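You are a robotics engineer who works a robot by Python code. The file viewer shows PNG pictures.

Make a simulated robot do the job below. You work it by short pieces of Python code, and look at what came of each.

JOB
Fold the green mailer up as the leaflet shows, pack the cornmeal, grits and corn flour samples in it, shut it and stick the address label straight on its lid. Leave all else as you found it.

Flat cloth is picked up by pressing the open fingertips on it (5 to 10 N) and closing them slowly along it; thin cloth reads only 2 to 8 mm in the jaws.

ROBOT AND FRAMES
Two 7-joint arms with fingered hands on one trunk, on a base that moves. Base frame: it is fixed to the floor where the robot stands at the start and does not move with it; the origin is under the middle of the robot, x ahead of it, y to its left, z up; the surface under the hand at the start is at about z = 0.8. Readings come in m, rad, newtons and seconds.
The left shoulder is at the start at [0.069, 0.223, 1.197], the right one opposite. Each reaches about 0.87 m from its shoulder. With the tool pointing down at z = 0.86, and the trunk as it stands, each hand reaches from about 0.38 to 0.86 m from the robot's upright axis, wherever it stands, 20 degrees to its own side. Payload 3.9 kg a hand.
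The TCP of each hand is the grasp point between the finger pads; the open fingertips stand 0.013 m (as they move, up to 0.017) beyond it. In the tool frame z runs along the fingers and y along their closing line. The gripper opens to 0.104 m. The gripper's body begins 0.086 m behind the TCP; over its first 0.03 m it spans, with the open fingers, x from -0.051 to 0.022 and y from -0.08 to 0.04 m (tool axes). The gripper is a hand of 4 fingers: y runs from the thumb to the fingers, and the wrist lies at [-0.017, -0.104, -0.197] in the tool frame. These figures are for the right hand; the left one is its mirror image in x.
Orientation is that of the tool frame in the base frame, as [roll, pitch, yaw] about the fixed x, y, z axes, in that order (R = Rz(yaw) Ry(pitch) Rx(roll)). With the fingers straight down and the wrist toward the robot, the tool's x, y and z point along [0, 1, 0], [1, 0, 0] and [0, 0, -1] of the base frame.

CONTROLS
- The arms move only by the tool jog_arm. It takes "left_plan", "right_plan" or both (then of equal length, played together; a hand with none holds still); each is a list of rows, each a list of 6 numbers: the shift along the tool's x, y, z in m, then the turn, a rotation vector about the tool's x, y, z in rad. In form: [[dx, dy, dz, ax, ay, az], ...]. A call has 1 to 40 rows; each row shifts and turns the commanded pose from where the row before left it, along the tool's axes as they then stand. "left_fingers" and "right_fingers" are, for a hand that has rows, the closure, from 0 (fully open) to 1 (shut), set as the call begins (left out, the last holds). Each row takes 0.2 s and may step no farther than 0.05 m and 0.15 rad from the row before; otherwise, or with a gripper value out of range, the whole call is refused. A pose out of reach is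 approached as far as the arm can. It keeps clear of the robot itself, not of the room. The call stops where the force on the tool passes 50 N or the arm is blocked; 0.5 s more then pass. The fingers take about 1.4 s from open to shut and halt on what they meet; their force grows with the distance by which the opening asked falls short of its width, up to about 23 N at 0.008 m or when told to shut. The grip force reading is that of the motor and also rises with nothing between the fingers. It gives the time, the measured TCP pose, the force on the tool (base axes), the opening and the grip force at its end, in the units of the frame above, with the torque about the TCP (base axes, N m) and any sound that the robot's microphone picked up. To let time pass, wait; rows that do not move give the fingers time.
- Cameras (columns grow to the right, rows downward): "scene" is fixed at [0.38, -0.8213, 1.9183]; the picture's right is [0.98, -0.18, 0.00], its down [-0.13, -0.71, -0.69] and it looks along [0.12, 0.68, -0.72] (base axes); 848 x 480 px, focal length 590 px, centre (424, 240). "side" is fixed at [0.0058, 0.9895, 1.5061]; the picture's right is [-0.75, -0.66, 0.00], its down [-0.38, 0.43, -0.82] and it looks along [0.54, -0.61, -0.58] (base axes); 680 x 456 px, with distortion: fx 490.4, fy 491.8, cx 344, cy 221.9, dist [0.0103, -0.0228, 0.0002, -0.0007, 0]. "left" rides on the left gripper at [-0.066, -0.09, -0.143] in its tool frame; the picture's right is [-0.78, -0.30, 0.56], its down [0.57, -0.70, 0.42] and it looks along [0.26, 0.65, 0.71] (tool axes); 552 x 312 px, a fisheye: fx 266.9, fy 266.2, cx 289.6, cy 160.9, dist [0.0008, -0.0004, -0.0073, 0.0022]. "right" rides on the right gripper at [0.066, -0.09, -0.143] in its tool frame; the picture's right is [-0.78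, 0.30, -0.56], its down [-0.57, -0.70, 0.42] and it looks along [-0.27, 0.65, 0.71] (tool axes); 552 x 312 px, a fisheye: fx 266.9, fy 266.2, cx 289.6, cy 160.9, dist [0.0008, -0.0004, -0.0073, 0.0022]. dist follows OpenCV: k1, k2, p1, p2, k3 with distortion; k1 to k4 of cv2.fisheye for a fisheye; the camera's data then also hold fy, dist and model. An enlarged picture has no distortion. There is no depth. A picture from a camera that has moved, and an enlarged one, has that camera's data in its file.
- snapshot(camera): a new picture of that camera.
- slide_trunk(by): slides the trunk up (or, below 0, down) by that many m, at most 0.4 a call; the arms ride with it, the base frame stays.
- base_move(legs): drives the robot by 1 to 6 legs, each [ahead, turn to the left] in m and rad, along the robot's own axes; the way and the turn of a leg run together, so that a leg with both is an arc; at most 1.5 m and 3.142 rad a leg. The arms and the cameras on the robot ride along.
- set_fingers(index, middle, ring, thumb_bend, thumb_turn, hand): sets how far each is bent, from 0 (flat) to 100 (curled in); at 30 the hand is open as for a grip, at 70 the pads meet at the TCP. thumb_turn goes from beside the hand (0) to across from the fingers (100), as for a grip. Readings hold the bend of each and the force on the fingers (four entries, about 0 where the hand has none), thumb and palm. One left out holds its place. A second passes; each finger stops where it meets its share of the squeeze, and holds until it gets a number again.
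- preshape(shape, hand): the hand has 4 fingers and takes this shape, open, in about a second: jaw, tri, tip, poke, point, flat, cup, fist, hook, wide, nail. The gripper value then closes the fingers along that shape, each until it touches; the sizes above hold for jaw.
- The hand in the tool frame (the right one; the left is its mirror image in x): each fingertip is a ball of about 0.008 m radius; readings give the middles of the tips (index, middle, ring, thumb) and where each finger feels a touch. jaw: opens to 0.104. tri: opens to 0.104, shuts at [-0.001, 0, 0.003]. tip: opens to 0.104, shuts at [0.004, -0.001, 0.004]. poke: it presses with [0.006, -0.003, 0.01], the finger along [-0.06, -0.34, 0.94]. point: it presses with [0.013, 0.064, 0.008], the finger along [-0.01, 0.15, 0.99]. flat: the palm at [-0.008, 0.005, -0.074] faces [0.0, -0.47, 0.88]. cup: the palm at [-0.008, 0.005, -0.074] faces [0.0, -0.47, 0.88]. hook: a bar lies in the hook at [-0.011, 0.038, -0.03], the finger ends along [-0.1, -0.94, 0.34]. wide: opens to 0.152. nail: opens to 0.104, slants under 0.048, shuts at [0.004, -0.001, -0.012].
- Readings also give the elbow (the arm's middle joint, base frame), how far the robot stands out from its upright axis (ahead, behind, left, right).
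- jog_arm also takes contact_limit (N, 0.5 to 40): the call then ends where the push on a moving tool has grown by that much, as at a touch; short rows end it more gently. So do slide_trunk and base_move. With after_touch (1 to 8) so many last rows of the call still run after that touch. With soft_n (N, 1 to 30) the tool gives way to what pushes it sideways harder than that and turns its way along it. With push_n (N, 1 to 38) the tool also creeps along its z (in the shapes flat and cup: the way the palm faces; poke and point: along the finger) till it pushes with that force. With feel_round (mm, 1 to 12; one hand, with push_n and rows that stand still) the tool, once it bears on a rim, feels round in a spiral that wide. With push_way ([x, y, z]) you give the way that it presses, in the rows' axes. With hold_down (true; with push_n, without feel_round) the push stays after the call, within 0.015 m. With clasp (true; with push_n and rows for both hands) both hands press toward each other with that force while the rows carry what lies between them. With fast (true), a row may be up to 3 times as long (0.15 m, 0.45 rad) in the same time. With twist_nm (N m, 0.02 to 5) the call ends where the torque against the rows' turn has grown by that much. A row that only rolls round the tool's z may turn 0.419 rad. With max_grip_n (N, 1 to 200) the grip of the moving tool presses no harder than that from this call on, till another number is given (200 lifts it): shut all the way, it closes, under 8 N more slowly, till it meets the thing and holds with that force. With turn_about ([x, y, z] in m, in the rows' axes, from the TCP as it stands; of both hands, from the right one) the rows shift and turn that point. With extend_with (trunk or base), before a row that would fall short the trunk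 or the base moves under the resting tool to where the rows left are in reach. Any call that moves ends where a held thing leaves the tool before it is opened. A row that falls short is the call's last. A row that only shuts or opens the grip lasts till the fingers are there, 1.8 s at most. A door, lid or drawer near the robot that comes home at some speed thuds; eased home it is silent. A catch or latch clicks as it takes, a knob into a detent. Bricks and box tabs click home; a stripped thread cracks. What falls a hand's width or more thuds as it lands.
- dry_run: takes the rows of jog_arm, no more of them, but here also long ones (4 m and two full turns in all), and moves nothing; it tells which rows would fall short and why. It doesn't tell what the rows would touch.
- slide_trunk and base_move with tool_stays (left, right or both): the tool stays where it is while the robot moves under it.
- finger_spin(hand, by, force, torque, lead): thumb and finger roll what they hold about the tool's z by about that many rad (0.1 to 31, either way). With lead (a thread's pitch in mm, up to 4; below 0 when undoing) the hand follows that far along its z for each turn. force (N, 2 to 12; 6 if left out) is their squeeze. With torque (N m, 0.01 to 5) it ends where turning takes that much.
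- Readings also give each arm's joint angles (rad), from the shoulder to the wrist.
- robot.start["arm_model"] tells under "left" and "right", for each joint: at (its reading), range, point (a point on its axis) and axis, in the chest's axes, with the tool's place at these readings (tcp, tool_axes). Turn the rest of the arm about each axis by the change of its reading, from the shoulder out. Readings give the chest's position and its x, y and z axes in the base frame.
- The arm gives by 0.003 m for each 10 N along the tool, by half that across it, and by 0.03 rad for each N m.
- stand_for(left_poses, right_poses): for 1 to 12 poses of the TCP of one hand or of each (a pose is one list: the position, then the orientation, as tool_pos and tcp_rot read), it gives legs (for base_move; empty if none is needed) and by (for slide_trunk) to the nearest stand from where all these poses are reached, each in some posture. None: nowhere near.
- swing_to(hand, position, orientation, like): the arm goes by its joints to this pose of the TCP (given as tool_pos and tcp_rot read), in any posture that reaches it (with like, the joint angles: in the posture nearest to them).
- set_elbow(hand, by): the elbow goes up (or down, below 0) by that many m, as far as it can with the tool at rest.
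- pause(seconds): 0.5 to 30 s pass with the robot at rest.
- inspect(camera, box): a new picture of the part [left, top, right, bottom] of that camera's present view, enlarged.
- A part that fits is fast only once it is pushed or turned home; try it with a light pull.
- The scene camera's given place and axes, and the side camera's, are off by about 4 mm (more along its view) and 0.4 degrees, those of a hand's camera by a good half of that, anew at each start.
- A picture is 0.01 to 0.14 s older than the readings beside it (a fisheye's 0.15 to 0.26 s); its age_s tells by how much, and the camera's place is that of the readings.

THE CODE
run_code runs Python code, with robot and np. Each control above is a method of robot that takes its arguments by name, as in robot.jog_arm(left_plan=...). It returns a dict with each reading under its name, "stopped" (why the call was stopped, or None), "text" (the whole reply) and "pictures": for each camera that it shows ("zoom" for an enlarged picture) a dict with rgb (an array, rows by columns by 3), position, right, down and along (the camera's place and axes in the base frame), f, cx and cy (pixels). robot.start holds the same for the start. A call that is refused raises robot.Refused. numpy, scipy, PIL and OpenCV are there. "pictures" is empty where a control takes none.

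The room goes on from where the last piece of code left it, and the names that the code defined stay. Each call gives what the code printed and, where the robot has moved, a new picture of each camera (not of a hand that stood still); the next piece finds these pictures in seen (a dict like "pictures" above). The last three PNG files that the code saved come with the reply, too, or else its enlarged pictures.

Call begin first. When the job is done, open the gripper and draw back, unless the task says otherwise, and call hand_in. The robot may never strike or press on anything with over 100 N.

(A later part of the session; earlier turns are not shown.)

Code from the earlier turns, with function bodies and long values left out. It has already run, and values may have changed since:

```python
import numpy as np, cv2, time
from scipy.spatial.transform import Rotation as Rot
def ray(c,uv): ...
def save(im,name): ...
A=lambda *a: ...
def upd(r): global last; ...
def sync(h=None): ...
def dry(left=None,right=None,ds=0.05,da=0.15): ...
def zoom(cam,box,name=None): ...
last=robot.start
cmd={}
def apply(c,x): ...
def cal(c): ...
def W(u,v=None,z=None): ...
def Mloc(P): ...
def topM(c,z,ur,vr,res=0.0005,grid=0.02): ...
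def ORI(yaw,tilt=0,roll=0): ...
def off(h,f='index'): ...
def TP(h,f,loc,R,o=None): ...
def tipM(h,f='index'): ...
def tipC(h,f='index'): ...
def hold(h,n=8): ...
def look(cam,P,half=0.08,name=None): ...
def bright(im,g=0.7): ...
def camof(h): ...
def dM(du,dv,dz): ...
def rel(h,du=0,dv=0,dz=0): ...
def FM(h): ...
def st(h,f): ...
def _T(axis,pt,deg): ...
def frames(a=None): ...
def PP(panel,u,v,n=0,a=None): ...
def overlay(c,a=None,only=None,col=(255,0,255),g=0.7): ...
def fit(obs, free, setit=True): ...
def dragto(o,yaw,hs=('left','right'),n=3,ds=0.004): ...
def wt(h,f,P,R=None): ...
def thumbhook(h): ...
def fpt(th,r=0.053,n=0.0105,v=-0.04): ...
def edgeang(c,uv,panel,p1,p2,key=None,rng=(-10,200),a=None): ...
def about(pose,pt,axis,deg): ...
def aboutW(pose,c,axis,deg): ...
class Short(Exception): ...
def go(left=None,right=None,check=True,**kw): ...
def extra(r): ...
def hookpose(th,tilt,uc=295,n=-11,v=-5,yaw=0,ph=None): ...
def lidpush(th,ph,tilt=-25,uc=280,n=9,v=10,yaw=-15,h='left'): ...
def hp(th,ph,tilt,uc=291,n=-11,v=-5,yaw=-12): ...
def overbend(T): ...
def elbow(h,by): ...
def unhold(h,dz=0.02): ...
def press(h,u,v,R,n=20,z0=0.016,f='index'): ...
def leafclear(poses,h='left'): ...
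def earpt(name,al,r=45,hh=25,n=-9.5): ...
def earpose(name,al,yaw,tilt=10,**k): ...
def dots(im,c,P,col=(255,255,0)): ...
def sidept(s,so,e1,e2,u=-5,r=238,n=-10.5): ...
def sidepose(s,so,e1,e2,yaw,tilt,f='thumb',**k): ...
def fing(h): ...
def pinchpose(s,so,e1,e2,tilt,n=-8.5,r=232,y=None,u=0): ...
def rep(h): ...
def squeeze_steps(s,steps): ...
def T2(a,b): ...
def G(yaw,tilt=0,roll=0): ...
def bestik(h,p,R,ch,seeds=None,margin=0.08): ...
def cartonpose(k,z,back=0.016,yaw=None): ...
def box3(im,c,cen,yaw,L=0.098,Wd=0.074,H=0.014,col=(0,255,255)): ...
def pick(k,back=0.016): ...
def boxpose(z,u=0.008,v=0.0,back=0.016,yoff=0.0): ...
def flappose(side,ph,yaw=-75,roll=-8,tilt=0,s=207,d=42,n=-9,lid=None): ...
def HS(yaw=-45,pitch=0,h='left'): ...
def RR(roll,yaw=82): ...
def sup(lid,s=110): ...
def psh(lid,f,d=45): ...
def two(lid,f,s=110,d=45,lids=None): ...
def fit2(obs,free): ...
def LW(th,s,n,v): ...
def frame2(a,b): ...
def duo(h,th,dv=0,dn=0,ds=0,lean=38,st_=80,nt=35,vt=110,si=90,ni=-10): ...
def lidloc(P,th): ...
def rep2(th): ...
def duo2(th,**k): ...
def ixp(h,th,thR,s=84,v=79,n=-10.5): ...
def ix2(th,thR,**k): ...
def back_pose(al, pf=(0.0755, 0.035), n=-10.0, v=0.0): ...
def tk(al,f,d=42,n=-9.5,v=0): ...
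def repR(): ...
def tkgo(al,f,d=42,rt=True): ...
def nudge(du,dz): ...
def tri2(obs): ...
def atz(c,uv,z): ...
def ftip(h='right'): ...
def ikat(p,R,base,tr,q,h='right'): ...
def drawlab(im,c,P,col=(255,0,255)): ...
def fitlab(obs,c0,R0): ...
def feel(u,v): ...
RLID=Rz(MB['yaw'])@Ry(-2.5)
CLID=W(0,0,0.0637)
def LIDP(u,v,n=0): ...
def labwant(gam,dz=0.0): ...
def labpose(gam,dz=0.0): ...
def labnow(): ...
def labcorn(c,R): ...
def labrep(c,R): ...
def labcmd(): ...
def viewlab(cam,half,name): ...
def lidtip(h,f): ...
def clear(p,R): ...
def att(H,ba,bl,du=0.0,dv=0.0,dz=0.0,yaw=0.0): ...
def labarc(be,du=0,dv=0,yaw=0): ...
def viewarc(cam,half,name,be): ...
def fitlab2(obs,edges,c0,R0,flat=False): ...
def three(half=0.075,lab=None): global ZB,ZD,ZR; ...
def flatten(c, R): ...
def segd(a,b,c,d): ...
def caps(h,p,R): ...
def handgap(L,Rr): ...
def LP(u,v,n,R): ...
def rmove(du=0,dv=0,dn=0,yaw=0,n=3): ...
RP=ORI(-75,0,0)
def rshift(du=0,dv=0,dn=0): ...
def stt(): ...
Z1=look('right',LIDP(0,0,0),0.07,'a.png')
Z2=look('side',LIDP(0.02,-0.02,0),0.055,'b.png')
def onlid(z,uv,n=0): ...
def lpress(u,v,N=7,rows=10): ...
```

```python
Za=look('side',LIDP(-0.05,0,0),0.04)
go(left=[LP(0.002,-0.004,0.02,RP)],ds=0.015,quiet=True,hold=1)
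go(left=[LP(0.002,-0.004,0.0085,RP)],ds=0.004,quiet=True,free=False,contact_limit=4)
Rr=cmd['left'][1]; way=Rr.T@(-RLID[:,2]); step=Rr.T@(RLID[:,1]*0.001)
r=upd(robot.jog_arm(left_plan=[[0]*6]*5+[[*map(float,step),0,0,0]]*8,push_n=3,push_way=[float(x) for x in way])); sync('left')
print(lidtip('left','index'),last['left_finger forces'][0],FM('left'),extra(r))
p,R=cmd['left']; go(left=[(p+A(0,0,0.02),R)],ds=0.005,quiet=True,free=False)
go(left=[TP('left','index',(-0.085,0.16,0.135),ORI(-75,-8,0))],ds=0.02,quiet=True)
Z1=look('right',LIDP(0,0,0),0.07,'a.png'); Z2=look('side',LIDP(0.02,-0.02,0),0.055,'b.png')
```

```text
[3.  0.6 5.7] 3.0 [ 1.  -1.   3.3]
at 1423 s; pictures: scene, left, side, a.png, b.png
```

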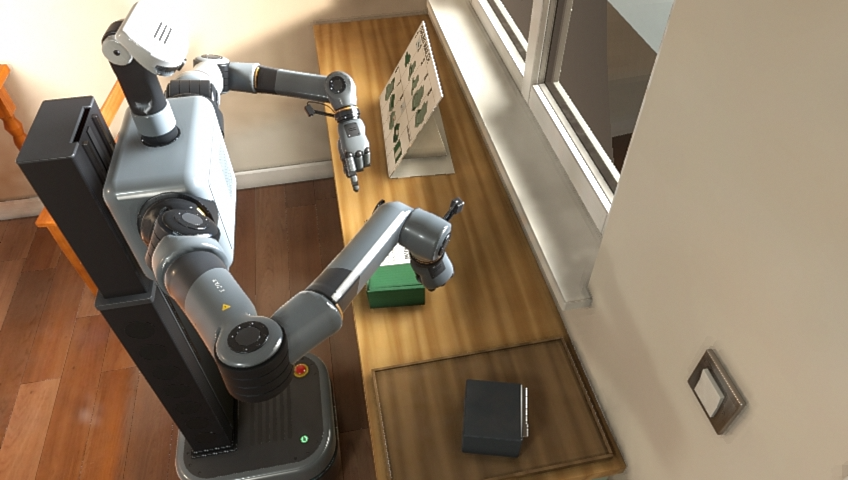

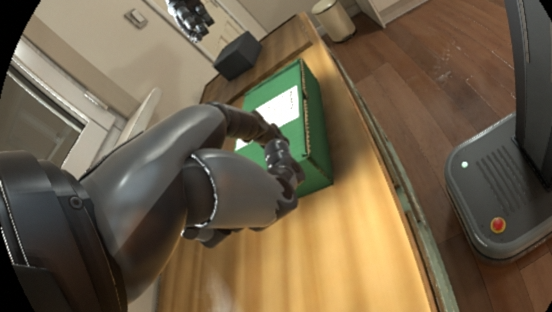

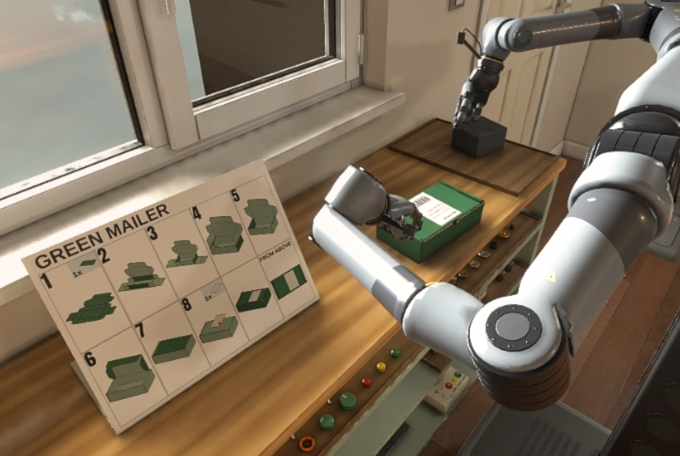

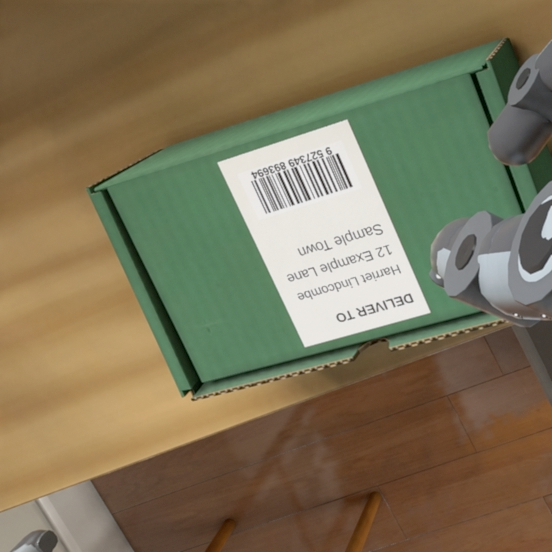

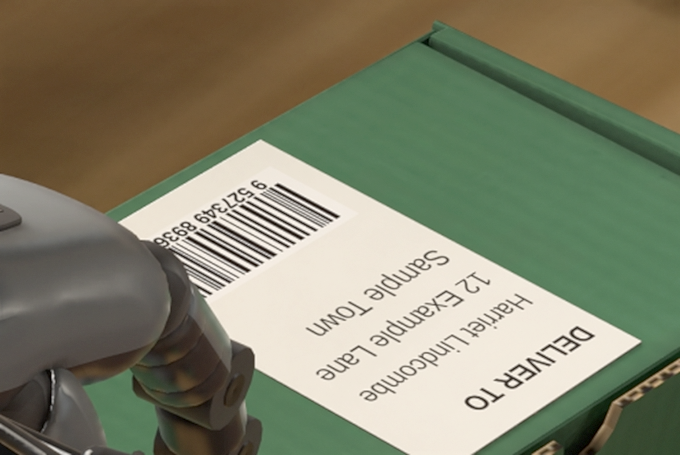

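```python
def lstroke(u0,u1,v,N=5):
    go(left=[LP(u0,v,0.02,RP)],ds=0.015,quiet=True,hold=1)
    go(left=[LP(u0,v,0.0085,RP)],ds=0.004,quiet=True,free=False,contact_limit=4)
    Rr=cmd['left'][1]; way=Rr.T@(-RLID[:,2]); k=22; step=Rr.T@(RLID[:,0]*(u1-u0)/k)
    r=upd(robot.jog_arm(left_plan=[[0]*6]*4+[[*map(float,step),0,0,0]]*k,push_n=N,push_way=[float(x) for x in way])); sync('left')
    print(v,lidtip('left','index'),last['left_finger forces'][0],FM('left'),extra(r))
    p,R=cmd['left']; go(left=[(p+A(0,0,0.015),R)],ds=0.005,quiet=True,free=False)
go(left=[LP(-0.03,0.08,0.06,RP),LP(0.002,0,0.035,RP)],ds=0.02,quiet=True)
lpress(0.002,0.0,12,12)
lstroke(-0.043,0.048,0.0)
three(0.085)
```

```text
(0.002, 0.0) [ 2.9 -1.8  6.3] 11.1 
0.0 [47.  -1.   5.8] 4.4 [-2.   0.3  3.9]
at 1440 s; pictures: scene, left, side, a.png, b.png, c.png
```

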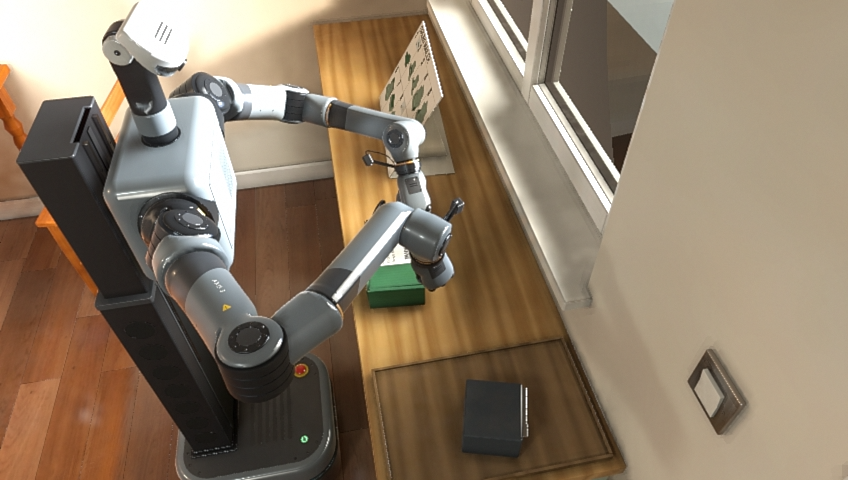

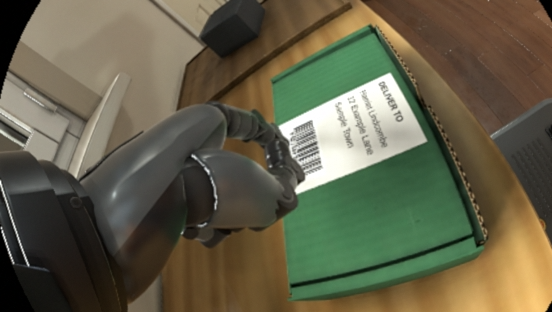

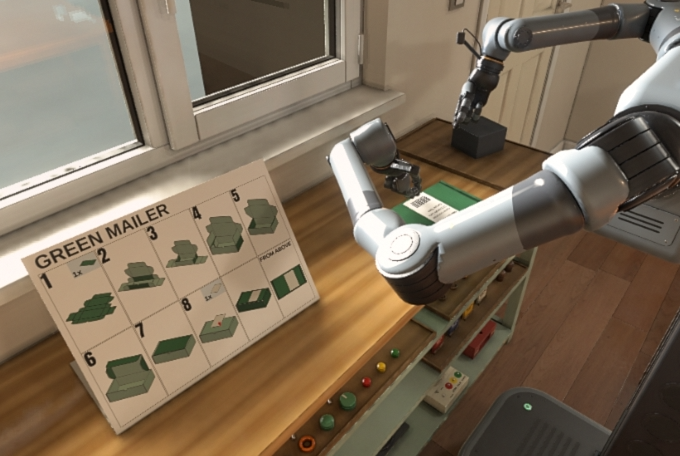

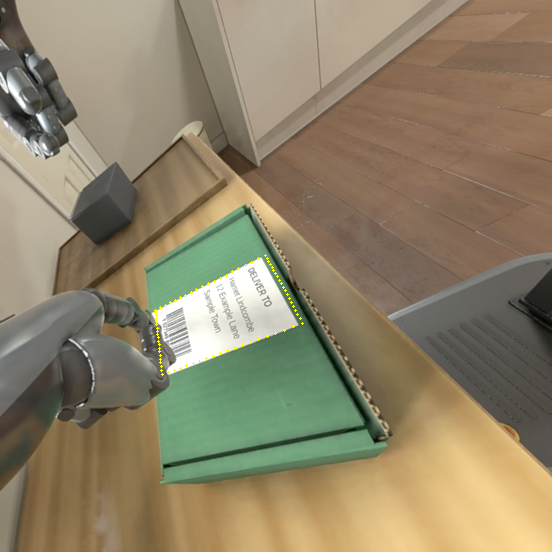

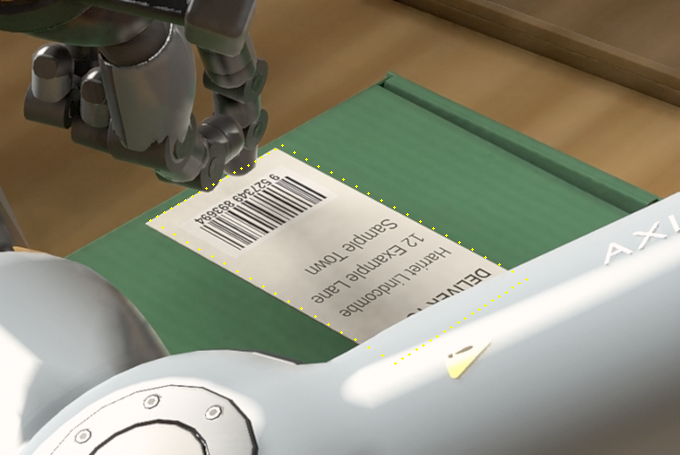

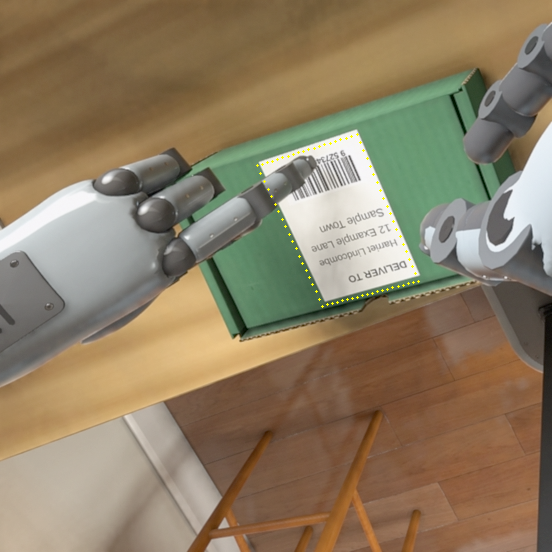

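```python
lstroke(-0.043,0.048,0.026); lstroke(-0.043,0.048,-0.026)
go(left=[LP(0.0,0.03,0.08,RP)],ds=0.02,quiet=True)
go(left=[TP('left','index',(-0.10,0.17,0.22),ORI(-60,-8,0))],ds=0.02)
print(np.round(cmd['right'][0],3),np.round(np.degrees(Rot.from_matrix(cmd['right'][1]).as_euler('xyz')),1))
Rt=ORI(35,0,0)
for P in [A(0.47,-0.13,1.06),A(0.45,-0.16,1.05)]:
    print(dry(right=[(P,Rt)])[:300])
print(last['right_joints'] if 'right_joints' in last else [k for k in last if 'right' in k])
```

```text
0.026 [48.  22.7  4.4] 4.7 [-1.9 -0.5  5. ] 
-0.026 [ 49.6 -28.1   6.3] 4.5 [-2.2  0.8  4.1] 
  left p [0.3867 0.3748 1.0117] err mm [ 0.7 -2.4  0.3] 0.5deg F [-0.2, 0.4, -1.0] ff [0.1, 0.1, 0.0, 0.0, 0.1, 0.1] gap 0.0
[ 0.524 -0.023  1.008] [-125.7  -13.6   26.4]
every row is in reach
right fingertips at the last pose, as now bent (base frame): [[0.471, -0.122, 1.057], [0.471, -0.143, 1.113], [0.477, -0.161, 1.122], [0.441, -0.139, 1.057]]
every row is in reach
right fingertips at the last pose, as now bent (base frame): [[0.451, -0.152, 1.047], [0.451, -0.173, 1.103], [0.457, -0.191, 1.112], [0.421, -0.169, 1.047]]
['right_tool_pos', 'right_tcp_rot', 'right_wrist_force', 'right_wrist_torque', 'right_finger_gap', 'right_finger_force', 'right_shape', 'right_bend', 'right_finger forces', 'right_fingertips', 'right_joint angles', 'right_elbow']
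at 1463 s; pictures: scene, left, side
```

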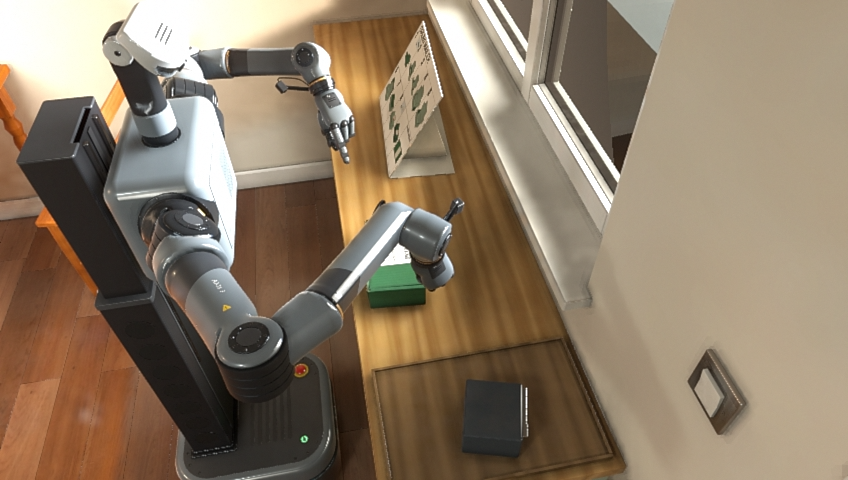

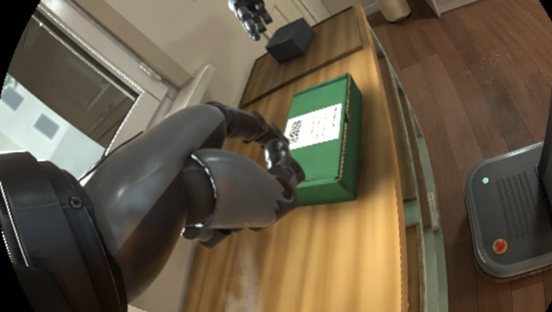

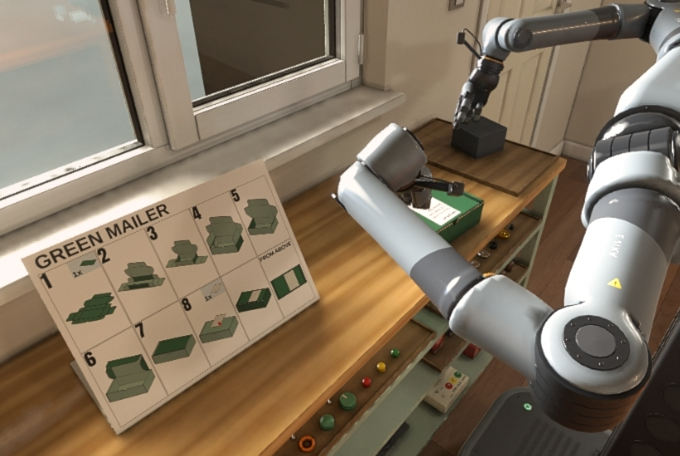

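```python
go(right=[(A(0.47,-0.15,1.06),ORI(35,0,0))],ds=0.02)
upd(robot.preshape(shape='jaw',hand='right')); upd(robot.preshape(shape='jaw',hand='left'))
r=upd(robot.jog_arm(left_plan=[[0]*6]*3,right_plan=[[0]*6]*3,left_fingers=0,right_fingers=0))
print(last['left_finger_gap'],last['right_finger_gap'])
r=upd(robot.base_move(legs=[[-0.2,0]],contact_limit=15)); print(r['stopped'],r['text'][:300])
r=upd(robot.pause(seconds=5))
Z1=look('scene',LIDP(0,0,-0.02),0.11,'a.png'); Z2=look('side',LIDP(0,0,-0.02),0.11,'b.png')
z=cal(zoom('side',[150,240,330,360])); save(bright(z['rgb']),'c.png')
```

```text
right p [ 0.4702 -0.1506  1.0608] err mm [ 0.2 -0.6  0.8] 0.6deg F [-0.4, 0.1, 0.1] ff [0.0, 0.0, 0.1, 0.0, 0.0, 0.0] gap 0.02
0.1011 0.0971
None t: 1475.2
left_tool_pos: [0.1846, 0.3762, 1.01]
left_tcp_rot: [3.007, -0.007, 0.427]
left_wrist_force: [0.4, -0.4, 0.2]
left_wrist_torque: [0.02, 0.02, 0.03]
left_finger_gap: 0.1011
left_finger_force: 0.1
left_shape: jaw
left_bend: [31.0, 30.0, 30.0, 30.0, 97.0]
left_finger forces: [0.1, 0.1, 0.0, 0
at 1483 s; pictures: scene, right, left, side, a.png, b.png, c.png
```

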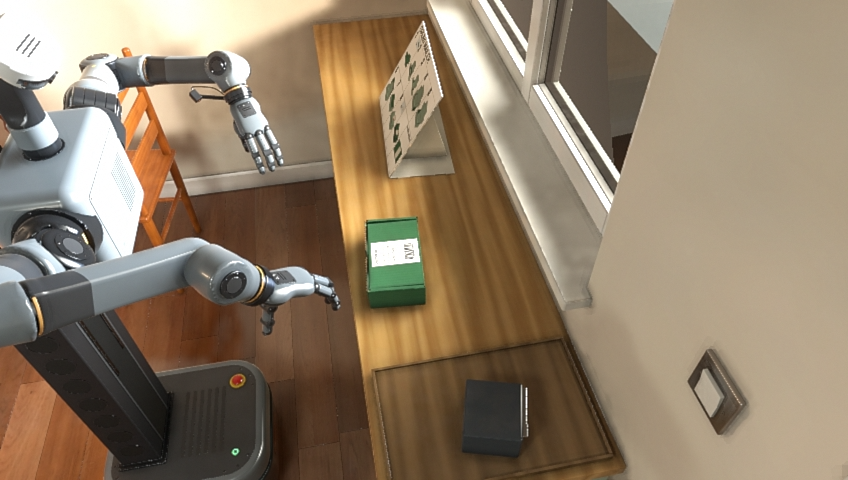

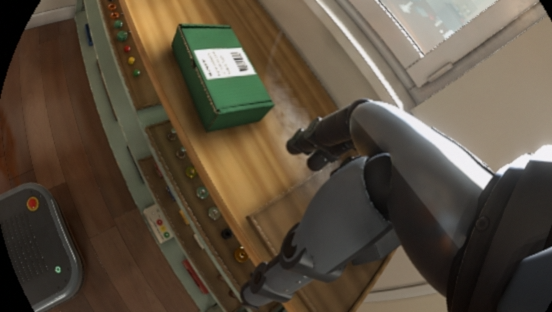

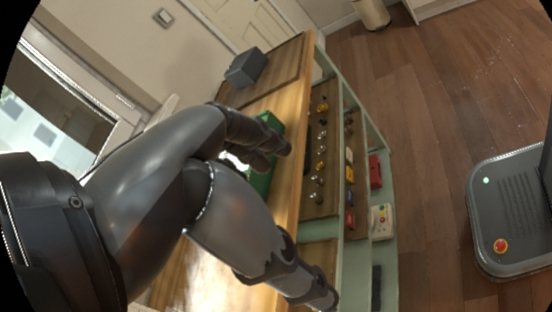

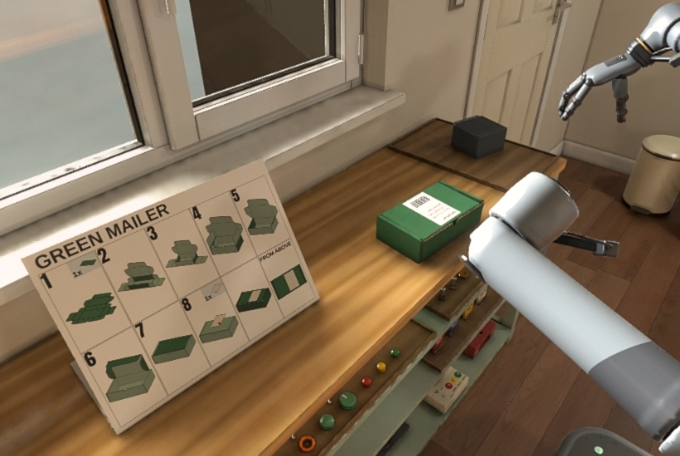

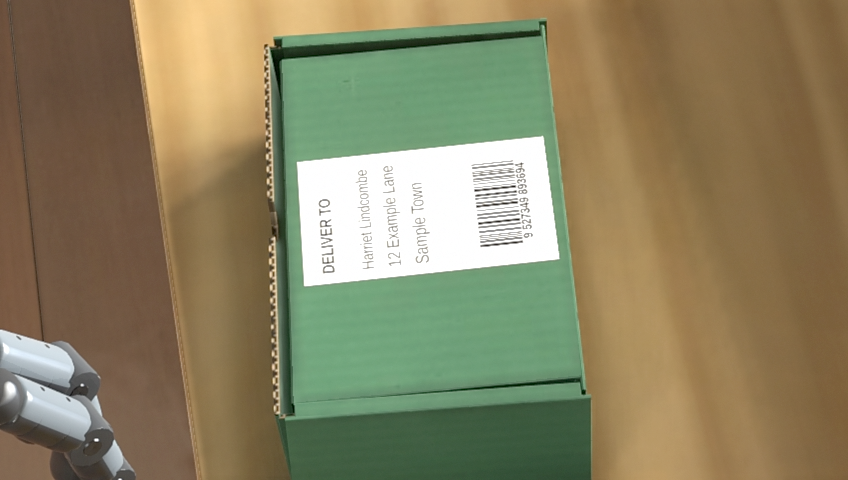

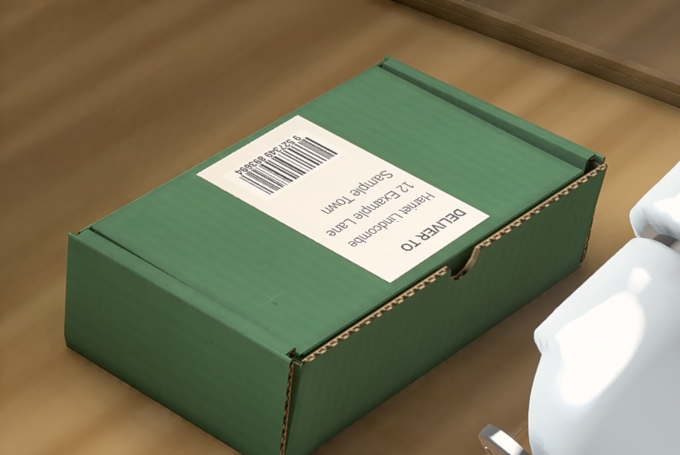

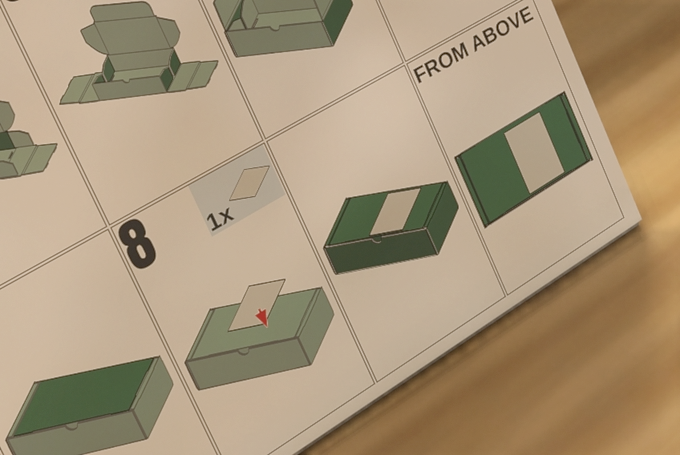

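```python
a=robot.snapshot(camera='scene')['pictures']['scene']['rgb']; b=robot.start['pictures']['scene']['rgb']
save(np.vstack([b,a]),'a.png')
a=robot.snapshot(camera='side')['pictures']['side']['rgb']; b=robot.start['pictures']['side']['rgb']
save(np.vstack([b,a]),'b.png')
```

```text
at 1486 s; pictures: a.png, b.png
```

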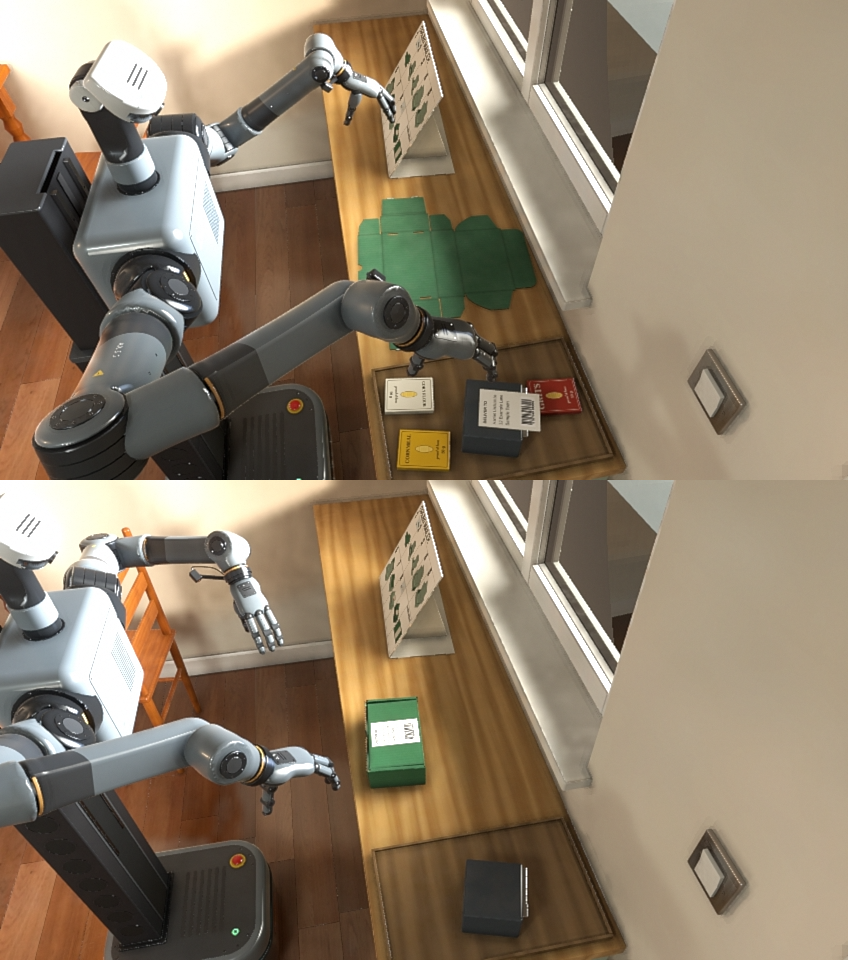

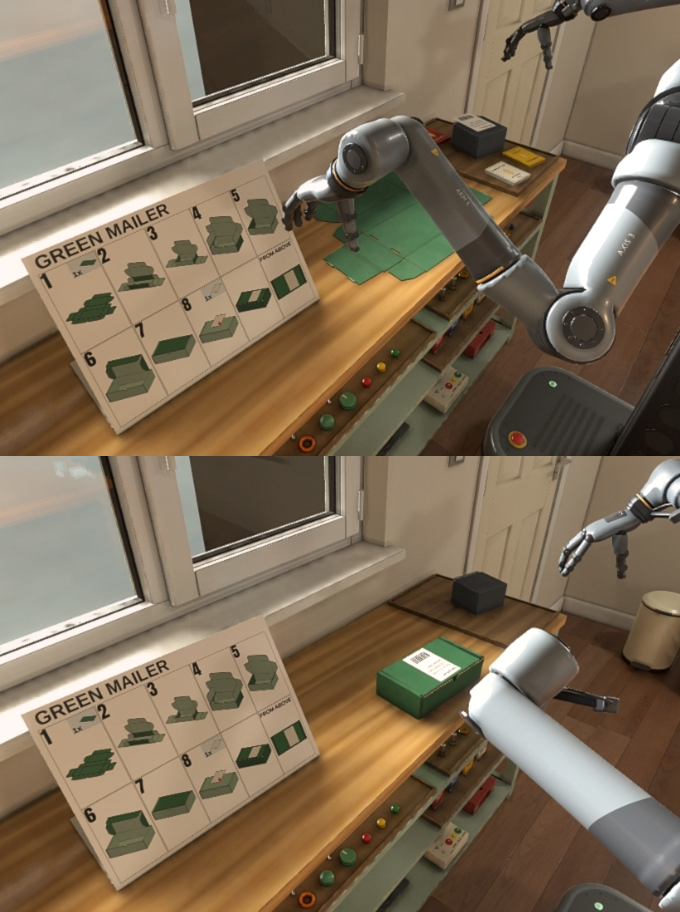

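Request:
hand_in()

```text
Handed in.
```

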